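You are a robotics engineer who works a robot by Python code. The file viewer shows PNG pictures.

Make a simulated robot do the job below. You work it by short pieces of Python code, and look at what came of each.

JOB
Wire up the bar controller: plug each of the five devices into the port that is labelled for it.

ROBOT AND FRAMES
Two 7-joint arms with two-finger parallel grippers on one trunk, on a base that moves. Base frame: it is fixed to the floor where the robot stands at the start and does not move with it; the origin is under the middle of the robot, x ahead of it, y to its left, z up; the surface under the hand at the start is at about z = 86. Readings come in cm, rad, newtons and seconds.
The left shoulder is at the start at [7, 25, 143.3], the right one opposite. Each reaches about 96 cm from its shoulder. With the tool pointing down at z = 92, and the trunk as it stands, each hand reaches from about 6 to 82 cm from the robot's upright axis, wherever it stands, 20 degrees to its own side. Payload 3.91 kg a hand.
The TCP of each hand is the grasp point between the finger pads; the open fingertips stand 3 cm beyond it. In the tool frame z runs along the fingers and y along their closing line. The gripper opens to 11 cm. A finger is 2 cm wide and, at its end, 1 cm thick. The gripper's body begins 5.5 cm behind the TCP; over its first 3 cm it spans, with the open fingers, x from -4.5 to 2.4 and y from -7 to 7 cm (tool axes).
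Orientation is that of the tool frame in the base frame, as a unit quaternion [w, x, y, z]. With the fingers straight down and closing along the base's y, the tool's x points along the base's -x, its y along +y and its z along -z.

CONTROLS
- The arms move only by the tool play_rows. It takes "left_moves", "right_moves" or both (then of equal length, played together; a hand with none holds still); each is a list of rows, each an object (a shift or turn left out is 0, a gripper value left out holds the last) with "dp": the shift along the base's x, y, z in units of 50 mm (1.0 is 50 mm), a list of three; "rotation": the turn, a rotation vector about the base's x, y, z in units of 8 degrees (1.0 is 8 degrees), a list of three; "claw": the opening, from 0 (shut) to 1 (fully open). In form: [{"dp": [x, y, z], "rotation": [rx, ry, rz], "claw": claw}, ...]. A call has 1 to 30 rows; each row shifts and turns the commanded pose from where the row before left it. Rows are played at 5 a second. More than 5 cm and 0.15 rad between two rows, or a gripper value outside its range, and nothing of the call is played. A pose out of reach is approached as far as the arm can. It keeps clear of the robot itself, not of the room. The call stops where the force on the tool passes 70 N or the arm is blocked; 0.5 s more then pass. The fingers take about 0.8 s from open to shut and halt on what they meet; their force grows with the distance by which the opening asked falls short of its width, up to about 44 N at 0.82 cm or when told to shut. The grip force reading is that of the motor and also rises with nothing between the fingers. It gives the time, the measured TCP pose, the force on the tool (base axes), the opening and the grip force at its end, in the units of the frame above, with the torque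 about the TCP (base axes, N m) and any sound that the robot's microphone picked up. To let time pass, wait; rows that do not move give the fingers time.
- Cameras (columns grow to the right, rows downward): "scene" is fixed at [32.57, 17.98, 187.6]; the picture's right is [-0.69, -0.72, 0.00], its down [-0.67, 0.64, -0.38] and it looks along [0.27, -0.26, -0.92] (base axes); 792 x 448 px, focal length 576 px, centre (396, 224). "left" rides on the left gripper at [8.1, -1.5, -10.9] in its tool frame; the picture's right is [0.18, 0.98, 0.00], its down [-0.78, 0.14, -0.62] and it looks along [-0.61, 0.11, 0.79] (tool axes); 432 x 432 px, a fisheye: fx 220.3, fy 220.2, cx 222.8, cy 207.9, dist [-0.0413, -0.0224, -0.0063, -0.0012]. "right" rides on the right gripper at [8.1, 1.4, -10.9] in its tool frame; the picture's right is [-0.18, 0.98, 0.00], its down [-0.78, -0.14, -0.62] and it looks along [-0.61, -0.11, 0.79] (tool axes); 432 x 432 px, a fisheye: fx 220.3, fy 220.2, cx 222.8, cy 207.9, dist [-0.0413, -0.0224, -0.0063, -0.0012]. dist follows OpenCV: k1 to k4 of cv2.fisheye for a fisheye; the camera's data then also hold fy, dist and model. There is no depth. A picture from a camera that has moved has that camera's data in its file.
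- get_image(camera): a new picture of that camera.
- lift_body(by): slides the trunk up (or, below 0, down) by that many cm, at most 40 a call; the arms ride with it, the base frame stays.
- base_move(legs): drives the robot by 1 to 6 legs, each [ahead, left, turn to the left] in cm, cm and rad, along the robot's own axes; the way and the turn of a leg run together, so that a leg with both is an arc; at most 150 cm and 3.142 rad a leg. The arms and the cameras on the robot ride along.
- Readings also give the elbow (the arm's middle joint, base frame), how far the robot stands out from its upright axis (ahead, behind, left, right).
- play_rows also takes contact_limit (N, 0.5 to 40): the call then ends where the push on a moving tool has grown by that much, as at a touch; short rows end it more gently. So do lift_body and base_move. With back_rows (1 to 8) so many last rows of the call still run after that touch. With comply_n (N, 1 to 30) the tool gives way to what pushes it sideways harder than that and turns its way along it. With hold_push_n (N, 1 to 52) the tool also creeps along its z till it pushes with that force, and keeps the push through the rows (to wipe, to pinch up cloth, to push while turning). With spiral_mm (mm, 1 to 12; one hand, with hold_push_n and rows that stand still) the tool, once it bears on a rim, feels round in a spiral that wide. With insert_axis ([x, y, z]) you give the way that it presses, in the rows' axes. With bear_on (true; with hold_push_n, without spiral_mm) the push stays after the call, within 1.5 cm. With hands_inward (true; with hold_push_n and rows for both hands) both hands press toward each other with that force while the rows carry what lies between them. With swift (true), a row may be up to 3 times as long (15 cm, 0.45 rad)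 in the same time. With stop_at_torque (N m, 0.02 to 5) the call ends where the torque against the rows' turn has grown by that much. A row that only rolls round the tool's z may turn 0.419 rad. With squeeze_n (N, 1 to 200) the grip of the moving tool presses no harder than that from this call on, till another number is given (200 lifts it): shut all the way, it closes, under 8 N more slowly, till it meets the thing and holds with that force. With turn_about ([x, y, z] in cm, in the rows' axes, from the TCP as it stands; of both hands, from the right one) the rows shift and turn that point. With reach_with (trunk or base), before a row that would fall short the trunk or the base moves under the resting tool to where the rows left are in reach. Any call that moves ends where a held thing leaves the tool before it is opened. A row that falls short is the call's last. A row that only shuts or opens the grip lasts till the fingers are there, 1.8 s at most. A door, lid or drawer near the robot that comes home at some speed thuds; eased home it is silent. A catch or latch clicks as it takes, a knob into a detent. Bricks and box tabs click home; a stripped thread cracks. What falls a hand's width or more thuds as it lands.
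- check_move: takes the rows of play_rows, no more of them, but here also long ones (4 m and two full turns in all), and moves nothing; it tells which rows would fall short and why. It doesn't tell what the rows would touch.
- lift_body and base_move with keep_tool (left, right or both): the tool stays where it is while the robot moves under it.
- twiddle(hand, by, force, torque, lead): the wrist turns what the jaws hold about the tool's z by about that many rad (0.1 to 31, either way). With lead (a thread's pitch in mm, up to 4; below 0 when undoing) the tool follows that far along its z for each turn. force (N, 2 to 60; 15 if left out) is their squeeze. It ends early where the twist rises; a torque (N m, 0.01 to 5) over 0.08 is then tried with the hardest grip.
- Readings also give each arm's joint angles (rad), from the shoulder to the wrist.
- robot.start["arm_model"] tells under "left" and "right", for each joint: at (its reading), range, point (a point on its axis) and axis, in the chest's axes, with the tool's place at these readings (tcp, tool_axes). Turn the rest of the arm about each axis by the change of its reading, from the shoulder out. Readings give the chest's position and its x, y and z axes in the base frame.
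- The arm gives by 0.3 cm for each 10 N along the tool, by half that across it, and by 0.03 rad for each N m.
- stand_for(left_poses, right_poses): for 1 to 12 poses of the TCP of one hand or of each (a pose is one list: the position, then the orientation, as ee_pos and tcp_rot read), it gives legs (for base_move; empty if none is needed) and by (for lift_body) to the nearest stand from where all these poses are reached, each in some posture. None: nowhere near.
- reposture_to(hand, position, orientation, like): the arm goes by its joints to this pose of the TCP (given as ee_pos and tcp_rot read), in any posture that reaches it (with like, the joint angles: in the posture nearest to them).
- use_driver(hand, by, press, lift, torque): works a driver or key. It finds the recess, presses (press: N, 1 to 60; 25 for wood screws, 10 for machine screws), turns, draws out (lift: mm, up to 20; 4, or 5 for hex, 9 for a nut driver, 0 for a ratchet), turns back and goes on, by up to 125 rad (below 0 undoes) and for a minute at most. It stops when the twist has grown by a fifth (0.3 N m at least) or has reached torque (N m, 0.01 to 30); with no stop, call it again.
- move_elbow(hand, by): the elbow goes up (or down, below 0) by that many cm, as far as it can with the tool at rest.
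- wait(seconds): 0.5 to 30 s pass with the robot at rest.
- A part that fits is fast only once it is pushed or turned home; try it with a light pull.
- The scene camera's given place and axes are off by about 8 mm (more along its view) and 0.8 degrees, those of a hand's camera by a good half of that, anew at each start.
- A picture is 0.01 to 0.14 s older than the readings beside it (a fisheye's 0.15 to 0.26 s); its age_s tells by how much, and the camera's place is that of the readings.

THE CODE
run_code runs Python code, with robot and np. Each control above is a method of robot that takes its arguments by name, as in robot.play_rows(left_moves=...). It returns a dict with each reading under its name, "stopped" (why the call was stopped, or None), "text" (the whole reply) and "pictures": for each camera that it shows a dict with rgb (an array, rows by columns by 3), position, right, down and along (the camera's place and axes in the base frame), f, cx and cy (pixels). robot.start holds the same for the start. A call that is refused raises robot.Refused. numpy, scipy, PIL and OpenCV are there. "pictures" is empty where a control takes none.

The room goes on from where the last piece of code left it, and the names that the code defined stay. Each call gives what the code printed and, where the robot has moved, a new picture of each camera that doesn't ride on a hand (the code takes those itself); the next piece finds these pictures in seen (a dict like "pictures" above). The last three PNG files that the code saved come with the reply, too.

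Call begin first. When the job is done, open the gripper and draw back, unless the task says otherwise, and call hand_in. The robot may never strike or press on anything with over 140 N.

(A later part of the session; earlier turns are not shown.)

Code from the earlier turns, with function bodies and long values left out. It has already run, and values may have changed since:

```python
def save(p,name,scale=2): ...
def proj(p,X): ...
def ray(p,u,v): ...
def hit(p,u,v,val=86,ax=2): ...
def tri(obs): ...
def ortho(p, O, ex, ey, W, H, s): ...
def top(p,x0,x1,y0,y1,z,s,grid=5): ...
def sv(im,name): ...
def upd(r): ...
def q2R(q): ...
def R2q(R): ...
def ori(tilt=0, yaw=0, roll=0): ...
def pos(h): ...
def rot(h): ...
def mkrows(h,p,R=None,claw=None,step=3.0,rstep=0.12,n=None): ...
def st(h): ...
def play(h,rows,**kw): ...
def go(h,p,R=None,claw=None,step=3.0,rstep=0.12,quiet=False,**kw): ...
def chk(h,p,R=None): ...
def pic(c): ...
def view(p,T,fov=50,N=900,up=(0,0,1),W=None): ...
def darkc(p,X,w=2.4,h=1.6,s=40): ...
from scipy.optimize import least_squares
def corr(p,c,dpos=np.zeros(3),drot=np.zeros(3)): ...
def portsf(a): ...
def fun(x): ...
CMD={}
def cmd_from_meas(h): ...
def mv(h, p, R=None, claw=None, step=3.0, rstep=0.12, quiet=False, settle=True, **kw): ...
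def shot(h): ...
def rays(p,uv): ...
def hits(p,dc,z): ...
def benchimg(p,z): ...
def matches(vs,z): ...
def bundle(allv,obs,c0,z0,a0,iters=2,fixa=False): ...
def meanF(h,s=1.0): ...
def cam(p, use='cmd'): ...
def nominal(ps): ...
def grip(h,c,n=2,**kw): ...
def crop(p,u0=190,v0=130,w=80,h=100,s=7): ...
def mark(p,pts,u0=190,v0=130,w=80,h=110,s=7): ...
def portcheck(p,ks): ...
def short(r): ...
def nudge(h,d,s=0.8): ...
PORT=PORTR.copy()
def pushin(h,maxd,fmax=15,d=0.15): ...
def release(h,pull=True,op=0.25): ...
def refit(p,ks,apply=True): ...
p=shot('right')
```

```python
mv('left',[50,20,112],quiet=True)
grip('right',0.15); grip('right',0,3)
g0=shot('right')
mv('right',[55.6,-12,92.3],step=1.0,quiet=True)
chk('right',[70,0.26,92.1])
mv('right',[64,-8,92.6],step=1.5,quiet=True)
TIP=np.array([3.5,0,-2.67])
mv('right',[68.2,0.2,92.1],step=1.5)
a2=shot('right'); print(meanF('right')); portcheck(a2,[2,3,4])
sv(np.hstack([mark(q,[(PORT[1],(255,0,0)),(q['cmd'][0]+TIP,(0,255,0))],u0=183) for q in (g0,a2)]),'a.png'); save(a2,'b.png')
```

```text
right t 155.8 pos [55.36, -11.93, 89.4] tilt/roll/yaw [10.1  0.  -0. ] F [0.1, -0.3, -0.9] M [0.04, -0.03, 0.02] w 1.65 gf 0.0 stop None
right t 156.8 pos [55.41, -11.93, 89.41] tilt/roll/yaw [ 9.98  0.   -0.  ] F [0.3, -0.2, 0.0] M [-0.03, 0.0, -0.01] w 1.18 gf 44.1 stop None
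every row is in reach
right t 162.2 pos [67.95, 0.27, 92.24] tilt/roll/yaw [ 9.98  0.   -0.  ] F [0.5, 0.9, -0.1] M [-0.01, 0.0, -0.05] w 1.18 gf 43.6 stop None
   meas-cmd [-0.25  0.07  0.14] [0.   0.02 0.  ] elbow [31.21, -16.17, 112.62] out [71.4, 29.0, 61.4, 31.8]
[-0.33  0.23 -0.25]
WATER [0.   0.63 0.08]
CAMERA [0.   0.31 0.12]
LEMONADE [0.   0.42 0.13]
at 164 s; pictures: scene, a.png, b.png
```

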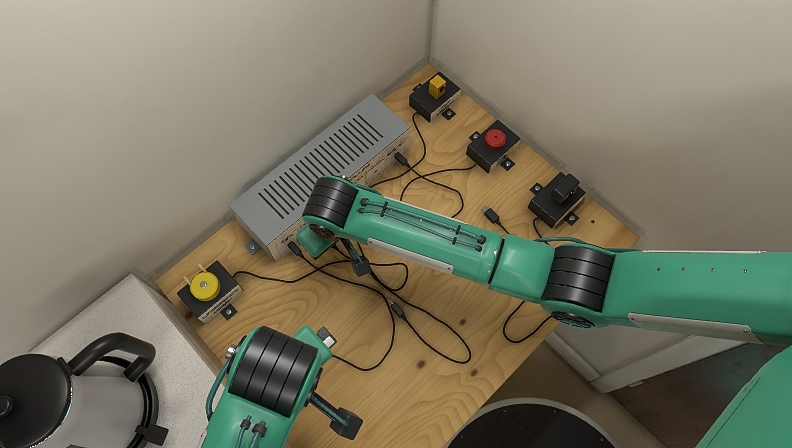

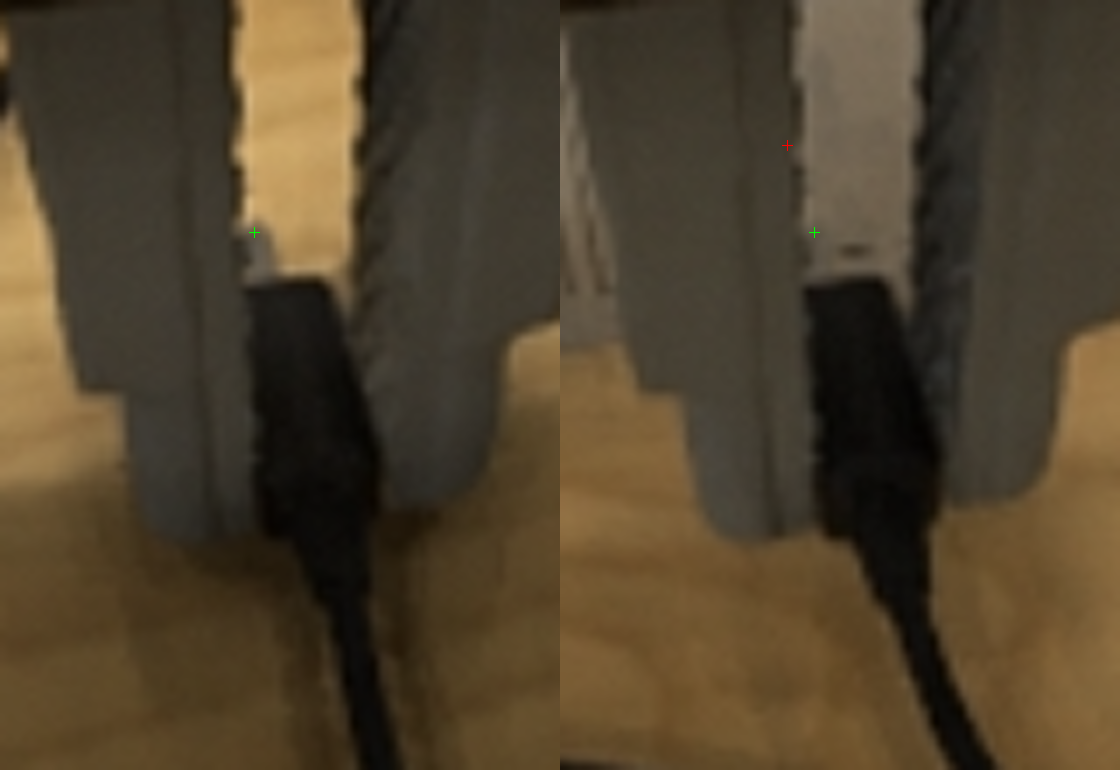

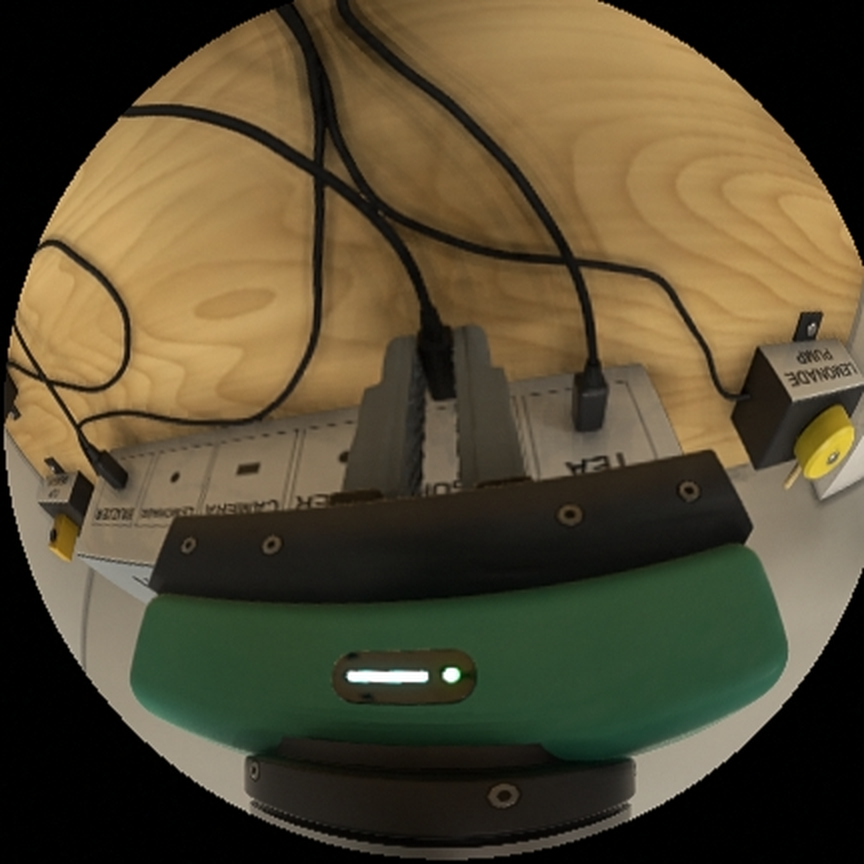

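```python
refit(a2,[3,4],apply=False)
mv('right',[68.8,0.95,92.1],step=0.5)
a2b=shot('right'); portcheck(a2b,[3,4])
q=cam(a2b); uv,Y=darkc(q,PORT[1],w=0.9,h=1.2); print('sensor hole',(Y-PORT[1]).round(2))
def refit2(p,ob):
    q=cam(p)
    def f(t):
        b=dict(q); b['position']=q['position']+t
        return np.r_[np.concatenate([(proj(b,PORT[k])-uv)/0.25 for k,uv in ob]),t/0.2]
    s=least_squares(f,np.zeros(3)); print('offset',s.x.round(2),'cost',round(s.cost,1)); return s.x
t=refit2(a2b,[(1,uv)]+[(k,darkc(q,PORT[k])[0]) for k in (3,4)])
sv(np.hstack([mark(q,[(PORT[1],(255,0,0)),(q['cmd'][0]+TIP,(0,255,0))],u0=183) for q in (a2b,)]),'a.png')
```

```text
offset [-0.21 -0.15  0.04] cost 1.7
right t 165.7 pos [68.7, 0.9, 92.33] tilt/roll/yaw [ 9.98  0.   -0.  ] F [-0.4, -0.6, -0.4] M [0.02, -0.01, -0.02] w 1.18 gf 44.2 stop None
   meas-cmd [-0.1  -0.05  0.23] [0.   0.02 0.  ] elbow [31.82, -15.8, 113.18] out [72.1, 29.0, 61.4, 31.9]
CAMERA [0.   0.45 0.11]
LEMONADE [0.   0.57 0.11]
sensor hole [0.   0.23 0.12]
offset [-0.3  -0.18  0.13] cost 1.8
at 166 s; pictures: scene, a.png
```

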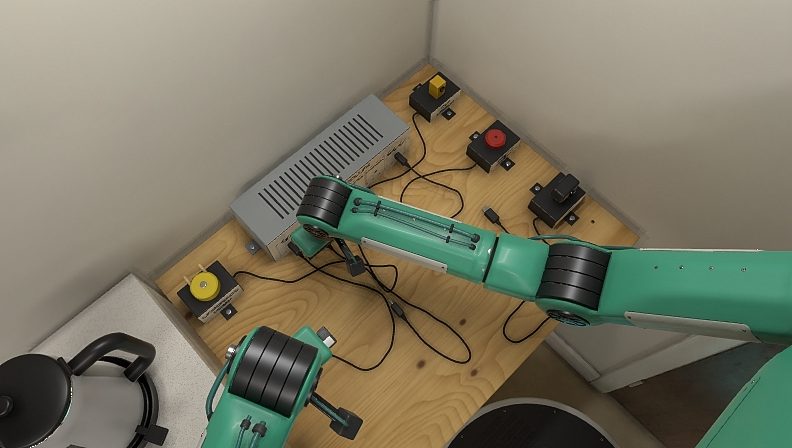

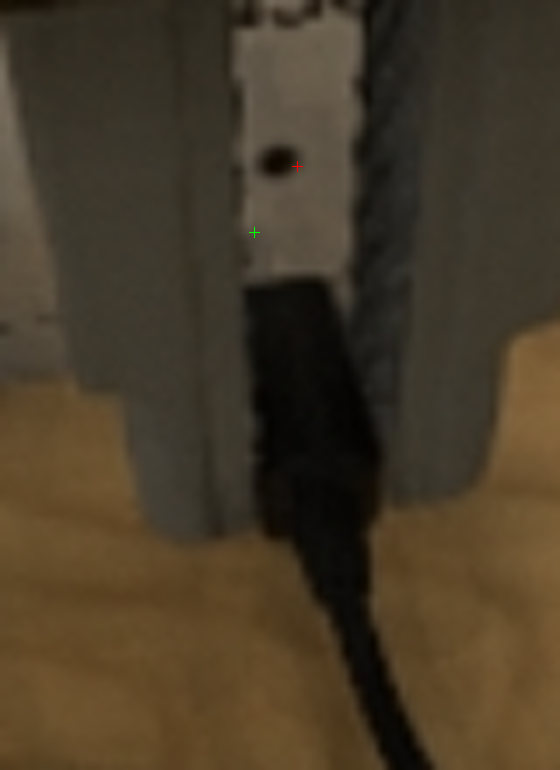

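```python
CMD['right'][0]=CMD['right'][0]+t
mv('right',[69.3,0.25,92.09],step=0.5,quiet=True)
r=mv('right',[71.0,0.25,92.09],step=0.1,contact_limit=4); short(r)
print(meanF('right'))
a3=shot('right'); portcheck(a3,[3,4])
sv(np.hstack([mark(q,[(PORT[1],(255,0,0)),(q['cmd'][0]+TIP,(0,255,0))],u0=183) for q in (a3,)]),'a.png')
```

```text
t: 169.2
left_ee_pos: [50.28, 20.39, 112.1]
left_tcp_rot: [0.086, 0.001, 0.996, -0.005]
left_ft_force: [0.5, 0.0, 0.1]
left_moment: [-0.01, 0.0, 0.01]
left_gripper_width: 10.97
left_grip_force: 0.0
left_joint angles: [0.925, 0.831, -1.159, 2.108, 1.005, -1.627, 1.145]
left_elbow: [30.08, 53.26, 126.87]
right_ee_pos: [70.11, 0.3, 92.06]
right_tcp_rot: [0.088, 0.0, 0.996, 0.001]
right_ft_force: [0.1
right t 169.2 pos [70.11, 0.3, 92.06] tilt/roll/yaw [10.1   0.11  0.01] F [0.1, 0.6, 0.8] M [0.04, -0.01, -0.02] w 1.18 gf 43.9 stop stopped in row 8 (right hand): the force on the tool changed by as much as was asked; the commanded pose now lies on the row's line, as far along as the tool got
   meas-cmd [0. 0. 0.] [0. 0. 0.] elbow [32.67, -15.51, 114.03] out [73.4, 29.0, 61.4, 31.9]
t: 169.2
right joints allow a turn about the tool's z of: [0.524, -3.84]
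stopped in row 8 (right hand): the force on the tool changed by as much as was asked; the commanded pose now lies on the row's line, as far along as the tool got
[-2.26  0.    0.74]
CAMERA [0.   0.27 0.18]
LEMONADE [0.   0.36 0.17]
at 171 s; pictures: scene, a.png
```

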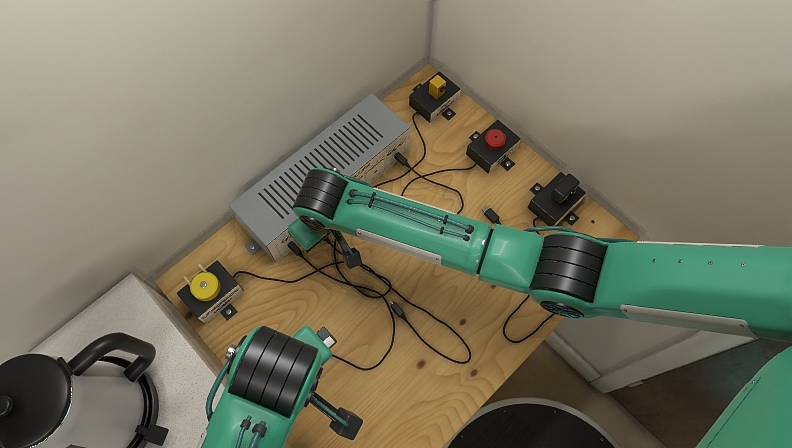

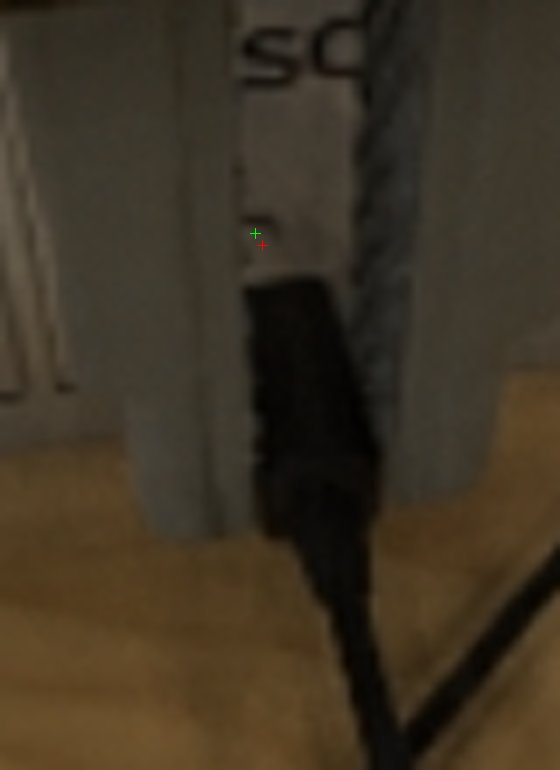

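```python
nudge('right',[-0.03,0,0.1])
pushin('right',0.55,7)
a4=shot('right')
sv(np.hstack([mark(q,[],u0=183) for q in (a3,a4)]),'a.png')
```

```text
[-0.03, 0, 0.1] F [ 0.    0.06 -0.11] pos [70.1   0.41 92.11] M [0.01, -0.02, 0.01]
0.15 [70.18  0.31 92.1 ] [-0.07  0.69 -1.31] [0.0, 0.06, 0.0] []
0.3 [70.34  0.31 92.09] [-2.59  0.05 -1.91] [-0.04, 0.17, -0.01] []
0.45 [70.26  0.4  92.07] [-4.    0.15  0.09] [0.01, 0.1, 0.02] []
0.6 [70.52  0.34 91.99] [-2.36  0.29 -0.03] [0.01, 0.07, 0.03] []
at 177 s; pictures: scene, a.png
```

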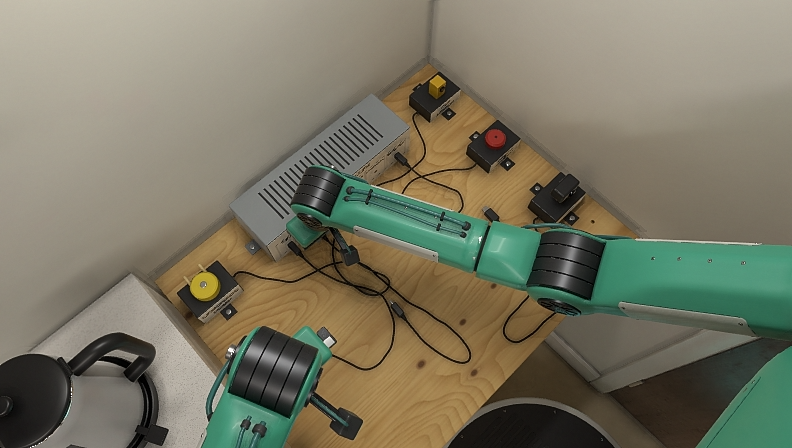

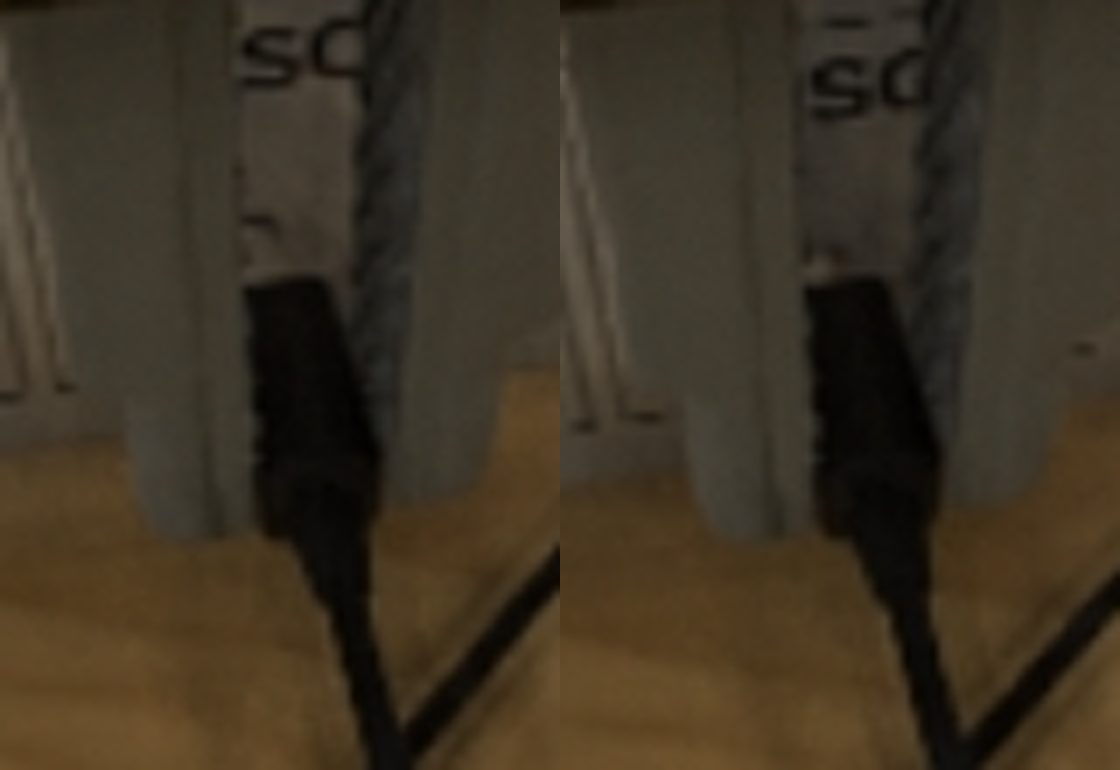

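```python
pushin('right',1.6,14)
a4=shot('right')
sv(np.hstack([mark(q,[],u0=183) for q in (a3,a4)]),'a.png')
```

```text
0.15 [70.54  0.24 92.06] [-3.21  0.22 -0.9 ] [0.02, 0.1, -0.03] []
0.3 [70.58  0.24 92.06] [-5.1  -0.59 -0.84] [-0.03, 0.15, -0.02] []
0.45 [70.78  0.36 92.11] [-8.1  -0.8  -0.29] [-0.02, 0.22, -0.03] []
0.6 [70.92  0.35 92.18] [-10.21  -2.54   1.71] [-0.06, 0.2, -0.1] []
0.75 [70.88  0.39 92.01] [-12.05  -2.8    1.97] [-0.03, 0.27, -0.06] []
0.9 [71.2   0.37 92.07] [-8.56 -1.17  0.92] [-0.05, 0.22, -0.06] ['heard: snap']
1.05 [71.46  0.48 91.98] [-10.92  -2.27   2.1 ] [-0.07, 0.16, -0.05] []
1.2 [71.46  0.49 91.98] [-14.06  -3.04   2.82] [-0.1, 0.19, -0.07] []
at 185 s; pictures: scene, a.png
```

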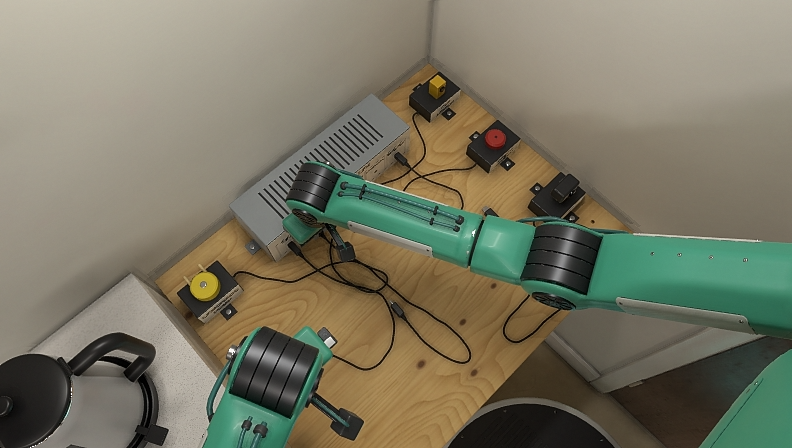

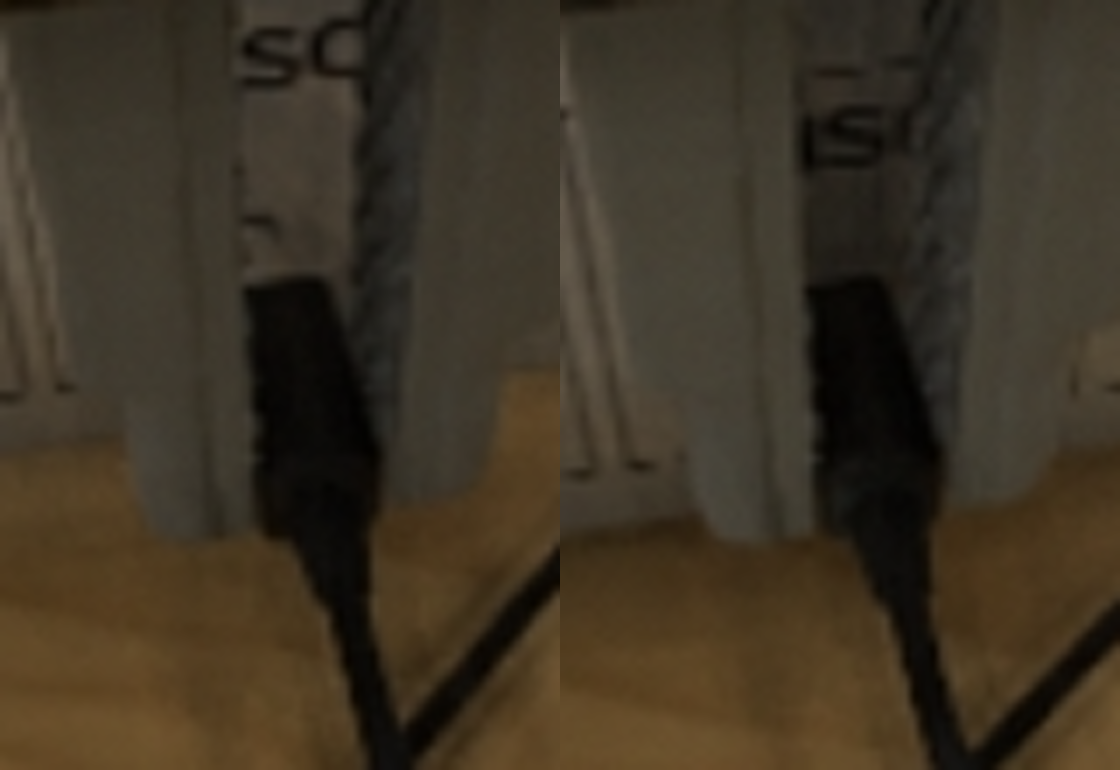

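```python
release('right')
mv('right',[67,-3,95.5],ori(15,20),claw=1.0)
b2=shot('right'); 
sv(view(cam(b2),PORT[1]-[1,0,0],45,700)['rgb'],'a.png')
mv('right',[64,-5,95],ori(12,0),quiet=True)
b3=shot('right'); portcheck(b3,[2,3,4]); save(b3,'c.png')
chk('right',[58,-2,95],ori(10))
mv('right',[58,-2,95],ori(10,0))
p=shot('right')
sv(top(cam(p),43,66,-14,10,86.5,45,grid=1),'b.png')
```

```text
[-0.35, 0, 0] F [-5.87 -1.4  -1.06] pos [71.45  0.48 91.97] M [-0.05, 0.15, -0.01]
[-0.07, 0, 0] F [-4.1  -0.14 -2.01] pos [71.45  0.47 91.97] M [0.02, 0.19, 0.01]
[-0.07, 0, 0] F [-0.78  0.73 -0.37] pos [71.44  0.47 91.96] M [0.03, 0.07, 0.04]
[-0.07, 0, 0] F [ 0.12  1.58 -1.73] pos [71.44  0.46 91.96] M [0.05, 0.04, 0.05]
[-0.07, 0, 0] F [ 0.62  2.02 -1.86] pos [71.44  0.46 91.96] M [0.08, 0.09, 0.03]
[-0.07, 0, 0] F [ 4.15  1.91 -2.76] pos [71.43  0.46 91.95] M [0.05, 0.01, 0.09]
[0.3, 0, 0] F [-4.48  0.72  0.71] pos [71.44  0.47 91.96] M [0.05, 0.09, 0.05]
[-0.2, 0, 0] F [-0.72  1.04  0.25] pos [71.43  0.46 91.96] M [0.03, 0.0, 0.03]
right t 194.1 pos [71.15, 0.28, 92.02] tilt/roll/yaw [ 9.87 -0.11 -0.01] F [0.5, -1.2, 0.6] M [0.02, -0.02, 0.0] w 2.77 gf 0.1 stop None
right t 195.3 pos [70.22, 0.2, 95.31] tilt/roll/yaw [ 9.98 -0.11 -0.01] F [0.7, 0.4, -0.4] M [0.0, -0.02, 0.02] w 2.77 gf 0.0 stop None
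   meas-cmd [-0.06 -0.1  -0.05] [-0.23  0.11 -0.02] elbow [33.07, -15.78, 114.45] out [73.6, 29.0, 61.4, 31.9]
right t 196.4 pos [67.0, -2.89, 95.54] tilt/roll/yaw [15.34 -0.3  19.47] F [0.9, 0.6, -0.3] M [-0.01, 0.0, 0.02] w 10.96 gf 0.1 stop None
   meas-cmd [0.   0.11 0.04] [-0.17 -0.42 -0.53] elbow [28.83, -20.89, 109.68] out [70.7, 29.0, 61.4, 31.2]
WATER [0.   0.18 0.19]
CAMERA [0.   0.25 0.19]
LEMONADE [0.   0.35 0.2 ]
every row is in reach
right t 199.6 pos [57.78, -2.06, 95.01] tilt/roll/yaw [ 9.76 -0.32 -0.26] F [-0.6, 0.3, 0.3] M [-0.01, 0.02, -0.01] w 10.96 gf 0.1 stop None
   meas-cmd [-0.22 -0.06  0.01] [-0.32  0.24 -0.26] elbow [22.21, -18.97, 106.71] out [61.3, 29.0, 61.4, 31.5]
at 200 s; pictures: scene, a.png, c.png, b.png
```

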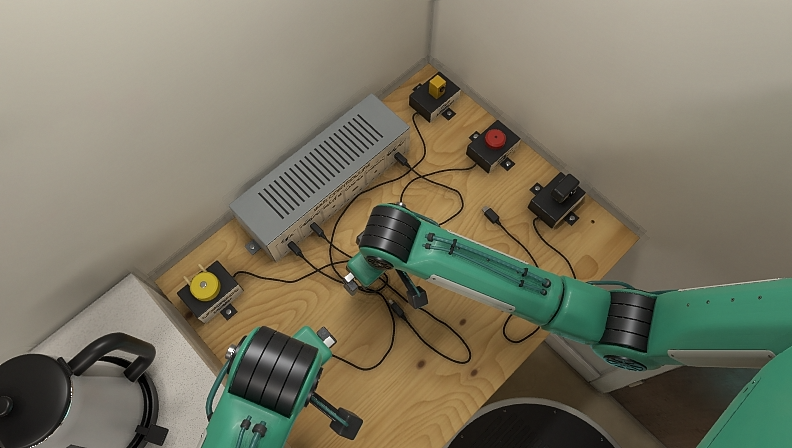

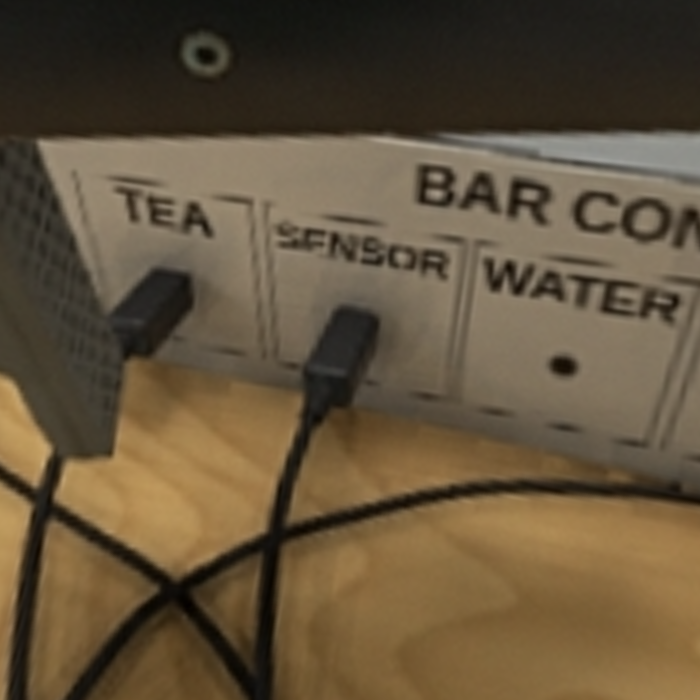

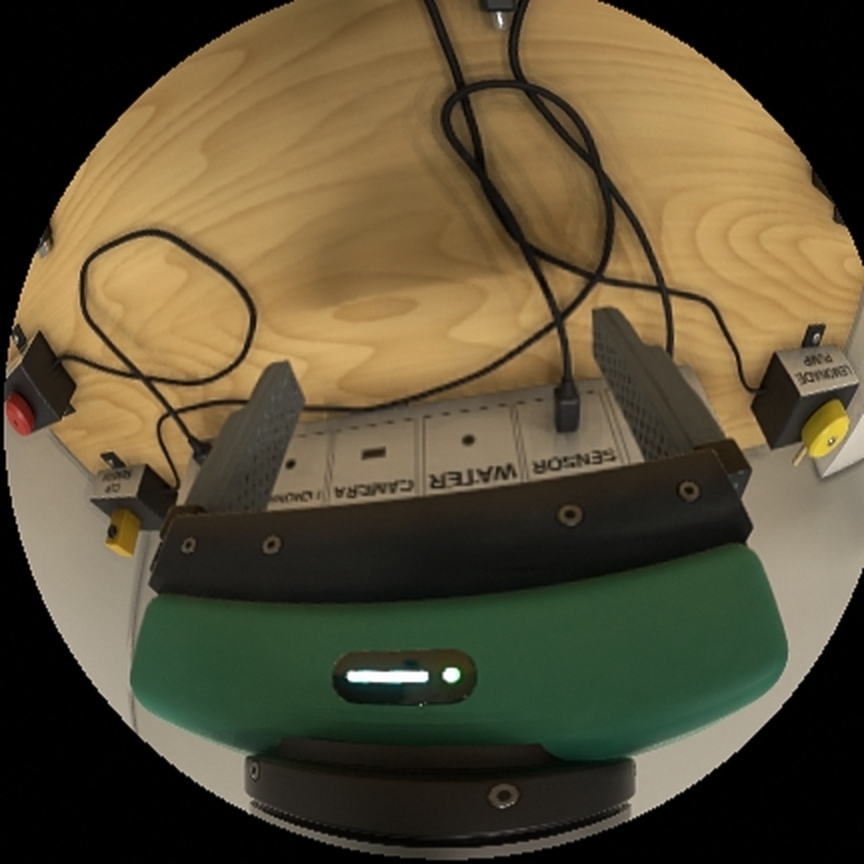

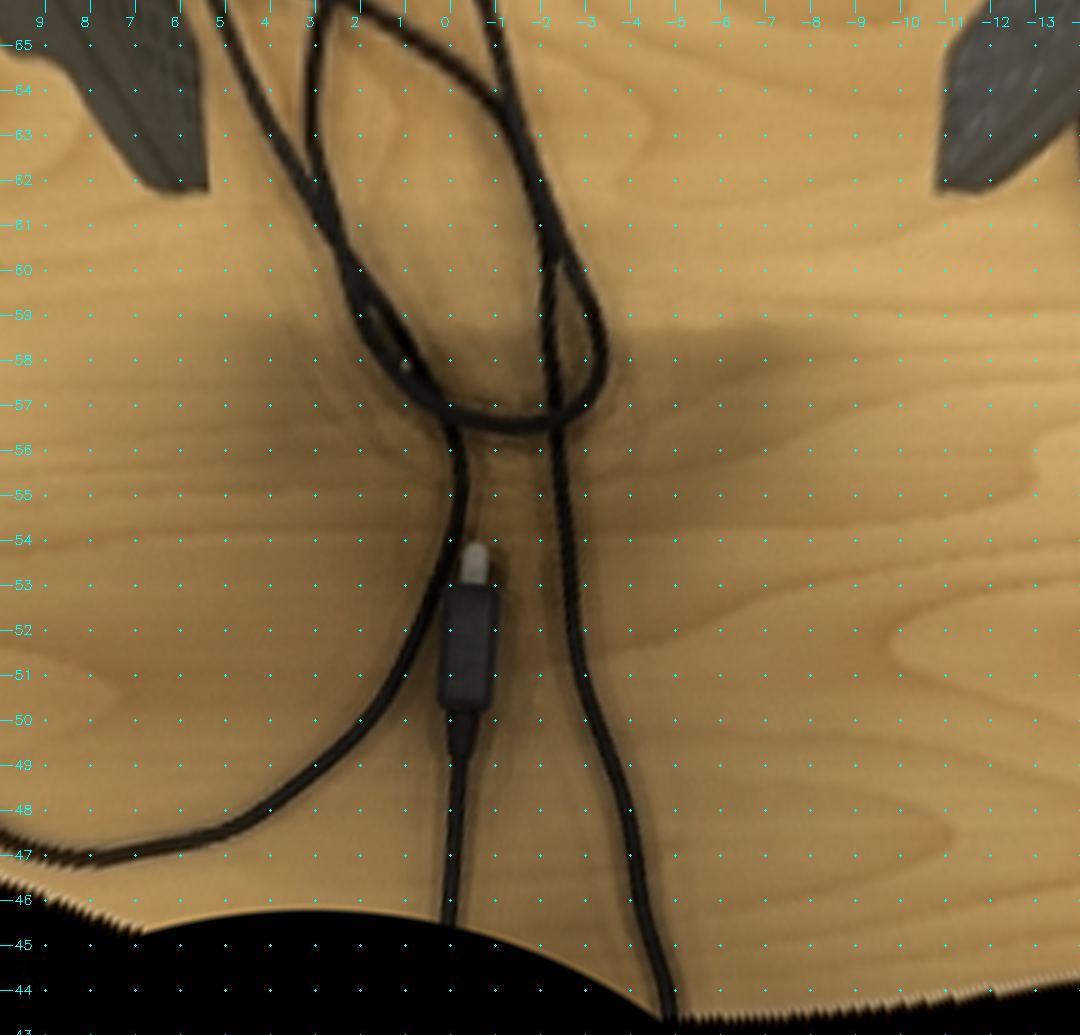

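```python
refit(b3,[2,3,4])
q=cam(p); 
chk('right',[50.6,-0.45,89.65],ori(10,-3.5))
mv('right',[50.6,-0.45,92.5],ori(10,-3.5),claw=0.21)
p=shot('right')
sv(top(cam(p),46,58,-6,5,86.65,60,grid=1),'a.png')
```

```text
offset [-0.24 -0.17 -0.01] cost 2.3
every row is in reach
right t 201.2 pos [51.02, -0.34, 92.52] tilt/roll/yaw [10.1  -0.03 -3.57] F [0.3, -0.9, 0.2] M [0.03, 0.0, 0.04] w 2.26 gf 0.2 stop None
   meas-cmd [0.42 0.11 0.02] [-0.04 -0.1  -0.07] elbow [15.96, -18.86, 104.65] out [54.5, 29.0, 61.4, 31.5]
at 202 s; pictures: scene, a.png
```

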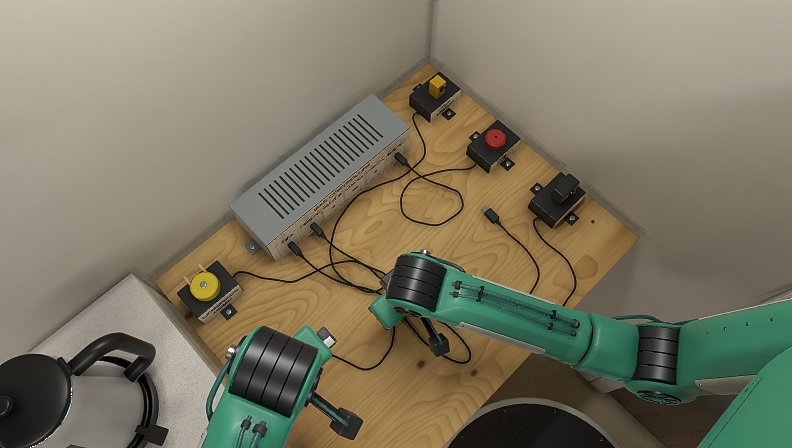

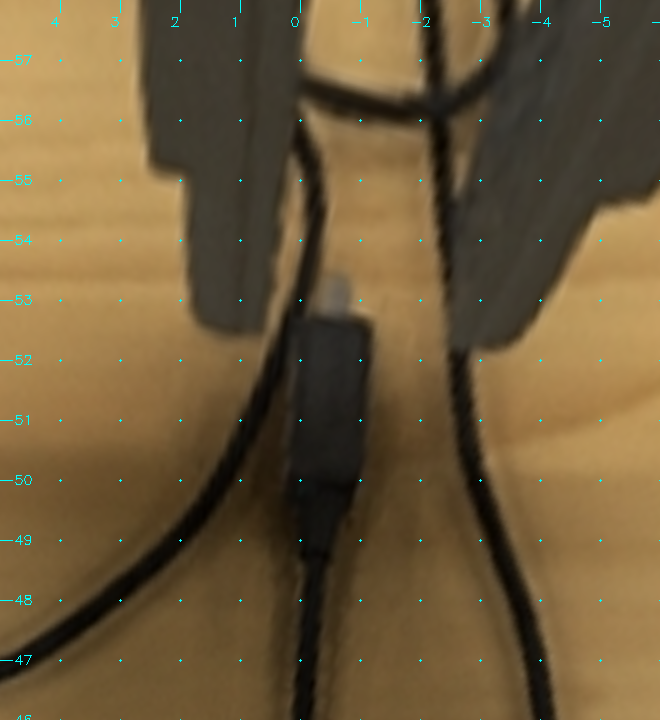

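```python
mv('right',[50.4,-0.4,90.3],step=1.0,quiet=True)
mv('right',[50.4,-0.4,89.65],step=0.15,contact_limit=2.5)
p=shot('right'); print(meanF('right'))
sv(np.hstack([top(cam(p),46,57,-6,5,86.65,70,grid=1),mark(p,[],u0=183)]),'a.png')
```

```text
right t 204.0 pos [50.53, -0.25, 89.55] tilt/roll/yaw [10.1  -0.03 -3.57] F [-1.7, -1.2, -0.6] M [0.01, -0.04, 0.0] w 2.26 gf 0.0 stop None
   meas-cmd [ 0.13  0.15 -0.1 ] [-0.04 -0.1  -0.07] elbow [15.9, -19.27, 104.31] out [54.0, 29.0, 61.4, 31.4]
[0.17 0.1  0.18]
at 205 s; pictures: scene, a.png
```

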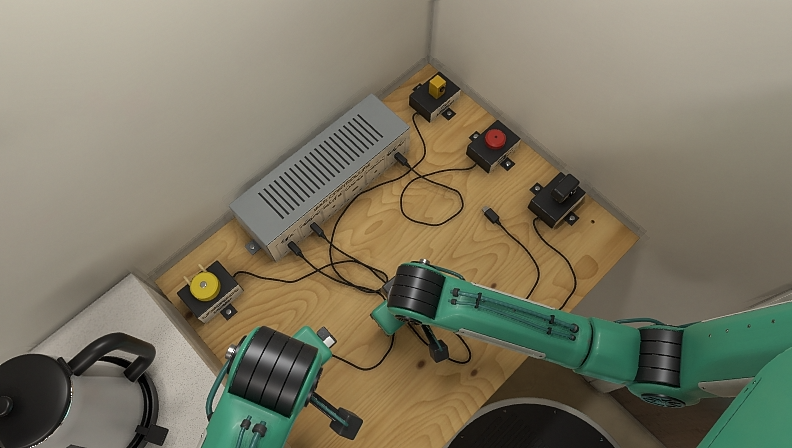

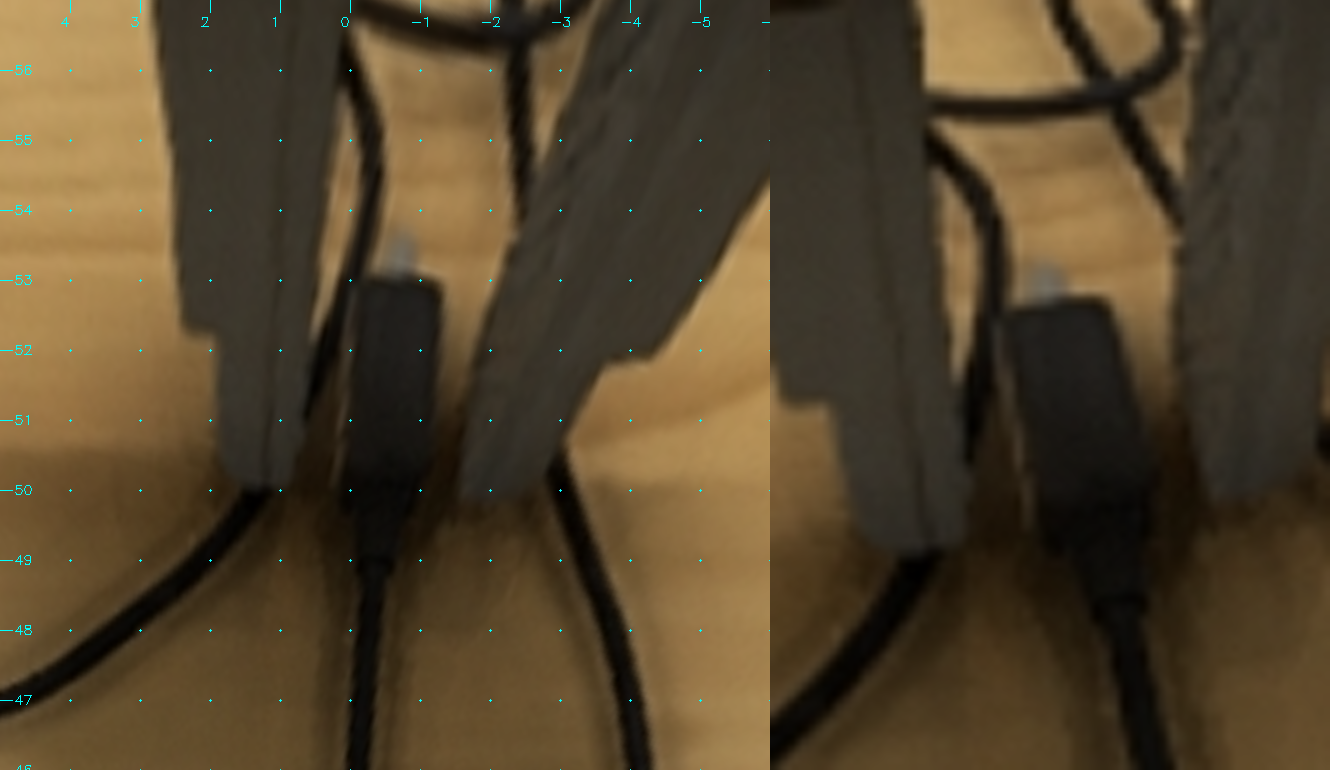

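```python
mv('right',[50.45,-0.5,89.68],quiet=True)
grip('right',0.15); grip('right',0,3)
mv('right',[50.45,-0.7,91.5],step=0.7)
p=shot('right'); print(meanF('right')); save(p,'a.png')
```

```text
right t 206.8 pos [50.69, -0.3, 89.64] tilt/roll/yaw [ 9.99 -0.03 -3.57] F [-0.4, -0.6, -0.3] M [0.02, -0.01, -0.01] w 1.66 gf 0.0 stop None
right t 207.8 pos [50.72, -0.29, 89.64] tilt/roll/yaw [ 9.99 -0.15 -3.58] F [0.4, -0.3, -1.3] M [-0.01, 0.02, -0.02] w 1.17 gf 43.9 stop None
right t 208.8 pos [50.52, -0.52, 91.47] tilt/roll/yaw [ 9.87 -0.16 -3.46] F [-0.2, -0.2, -0.8] M [0.02, 0.01, 0.03] w 1.17 gf 43.9 stop None
   meas-cmd [ 0.07  0.18 -0.03] [-0.15  0.13  0.04] elbow [15.75, -19.35, 104.31] out [54.1, 29.0, 61.4, 31.4]
[-0.28 -0.26 -0.12]
at 210 s; pictures: scene, a.png
```

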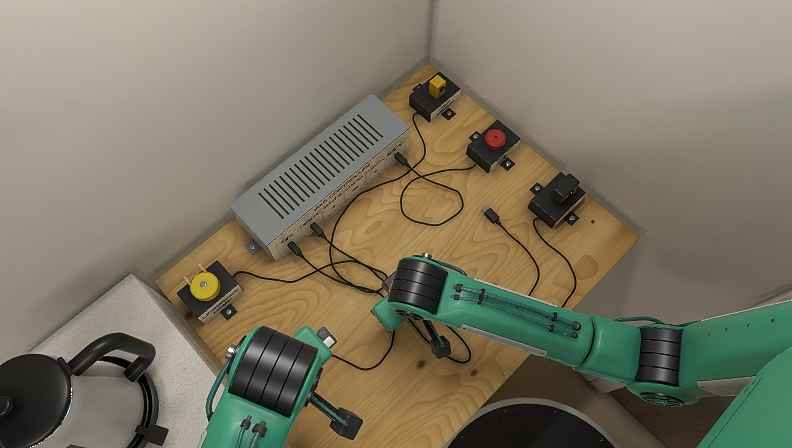

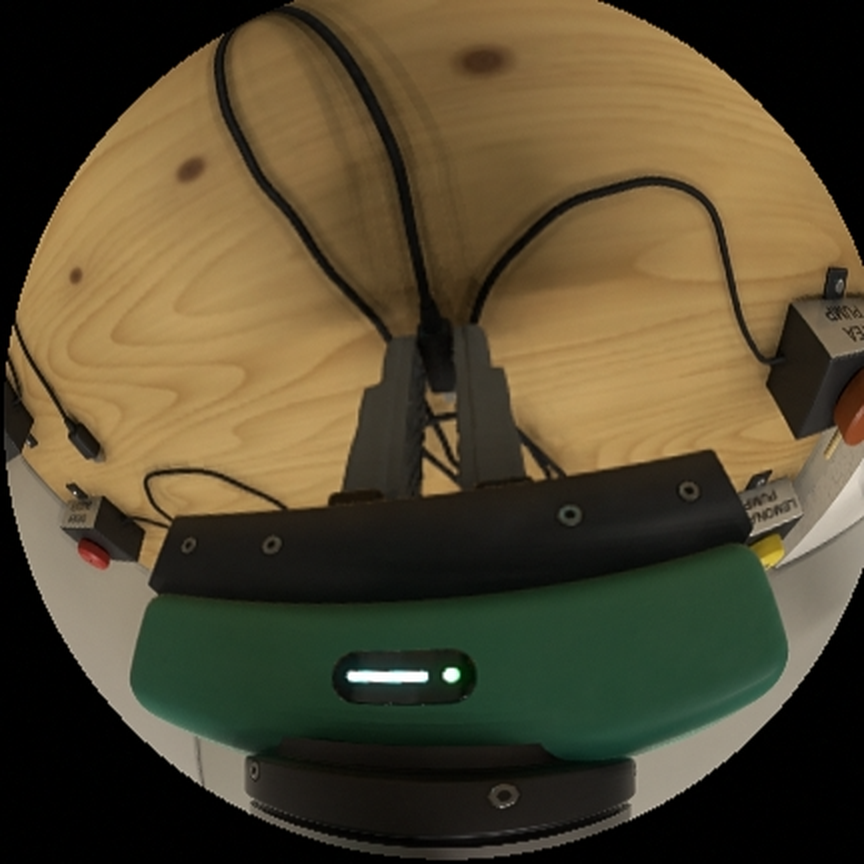

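```python
mv('right',[50.6,-1.5,92.6],step=0.7,quiet=True)
mv('right',[57,-9.5,92.6],ori(10,0),step=1.5,quiet=True)
p=shot('right'); save(p,'a.png')
mv('right',[57,-9.5,90.2],step=0.8,quiet=True)
mv('right',[57,-9.5,89.68],step=0.1,contact_limit=3); print(meanF('right'))
p=shot('right'); save(p,'b.png')
```

```text
t: 216.0
left_ee_pos: [50.15, 20.33, 112.02]
left_tcp_rot: [0.086, 0.0, 0.996, -0.004]
left_ft_force: [0.1, 0.4, 0.2]
left_moment: [-0.01, 0.03, -0.06]
left_gripper_width: 10.97
left_grip_force: 0.1
left_joint angles: [0.925, 0.831, -1.159, 2.107, 1.007, -1.625, 1.141]
left_elbow: [30.08, 53.26, 126.87]
right_ee_pos: [57.18, -9.21, 90.09]
right_tcp_rot: [0.087, 0.003, 0.996, -0.002]
right_ft_force
right t 216.0 pos [57.18, -9.21, 90.09] tilt/roll/yaw [ 9.98 -0.2  -0.36] F [0.1, -0.1, 0.7] M [-0.02, 0.01, -0.03] w 1.17 gf 43.9 stop stopped in row 5 (right hand): the force on the tool changed by as much as was asked; the commanded pose now lies on the row's line, as far along as the tool got
   meas-cmd [0. 0. 0.] [0. 0. 0.] elbow [19.76, -23.41, 105.11] out [60.6, 29.0, 61.4, 31.3]
[-0.07 -0.47  0.88]
at 218 s; pictures: scene, a.png, b.png
```

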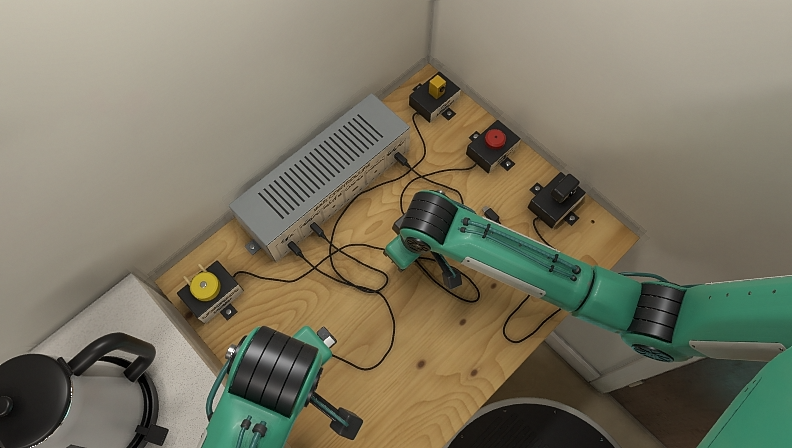

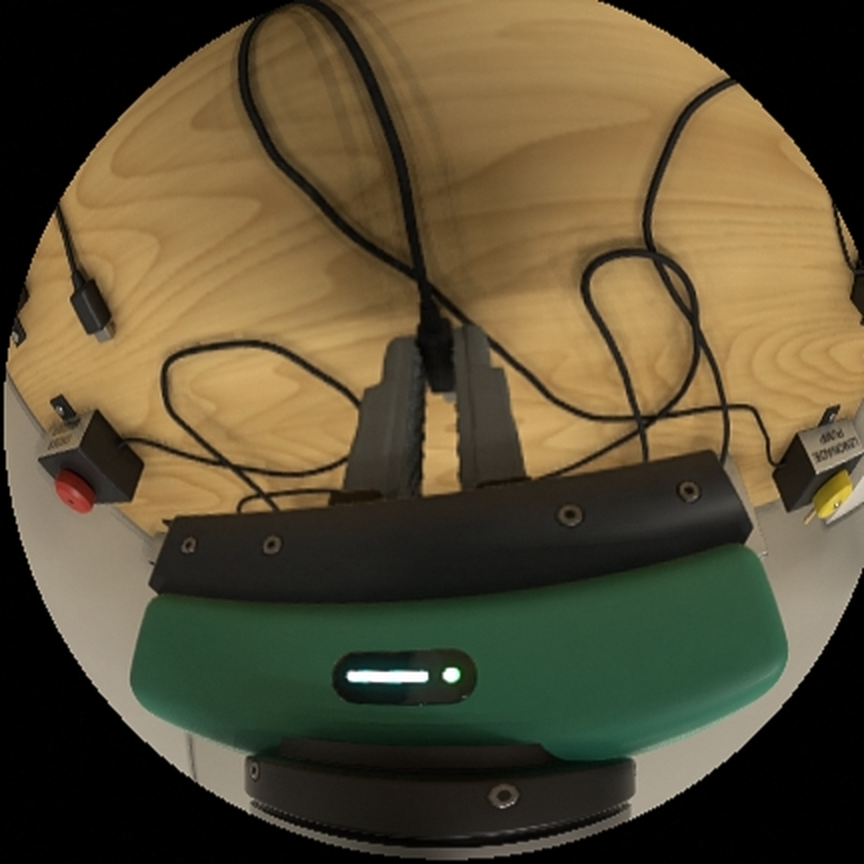

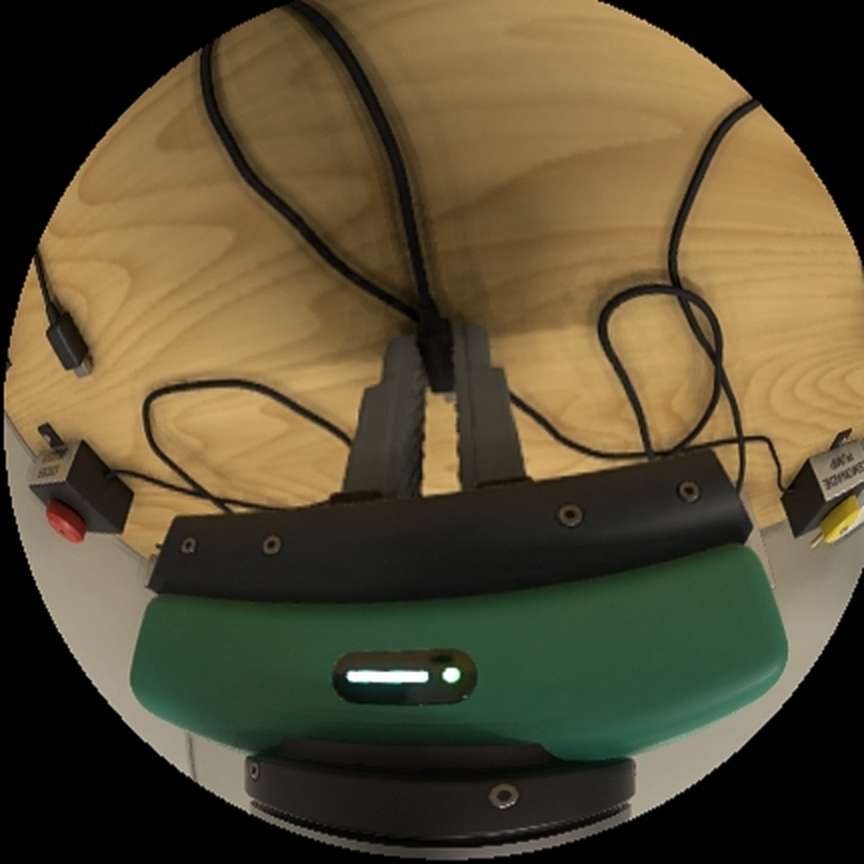

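```python
CMD['right']=[np.array([57.15,-9.3,90.05]),ori(10,0)]
mv('right',[57.15,-9.3,91.5],step=0.7,quiet=True)
mv('right',[63,-10.5,91.5],step=1.2,quiet=True)
p=shot('right'); save(p,'a.png'); refit(p,[2,4],apply=False)
sv(top(cam(p),52,72,-20,0,86.2,45,grid=1),'b.png')
```

```text
offset [-1.52  0.26  0.3 ] cost 74.1
at 220 s; pictures: scene, a.png, b.png
```

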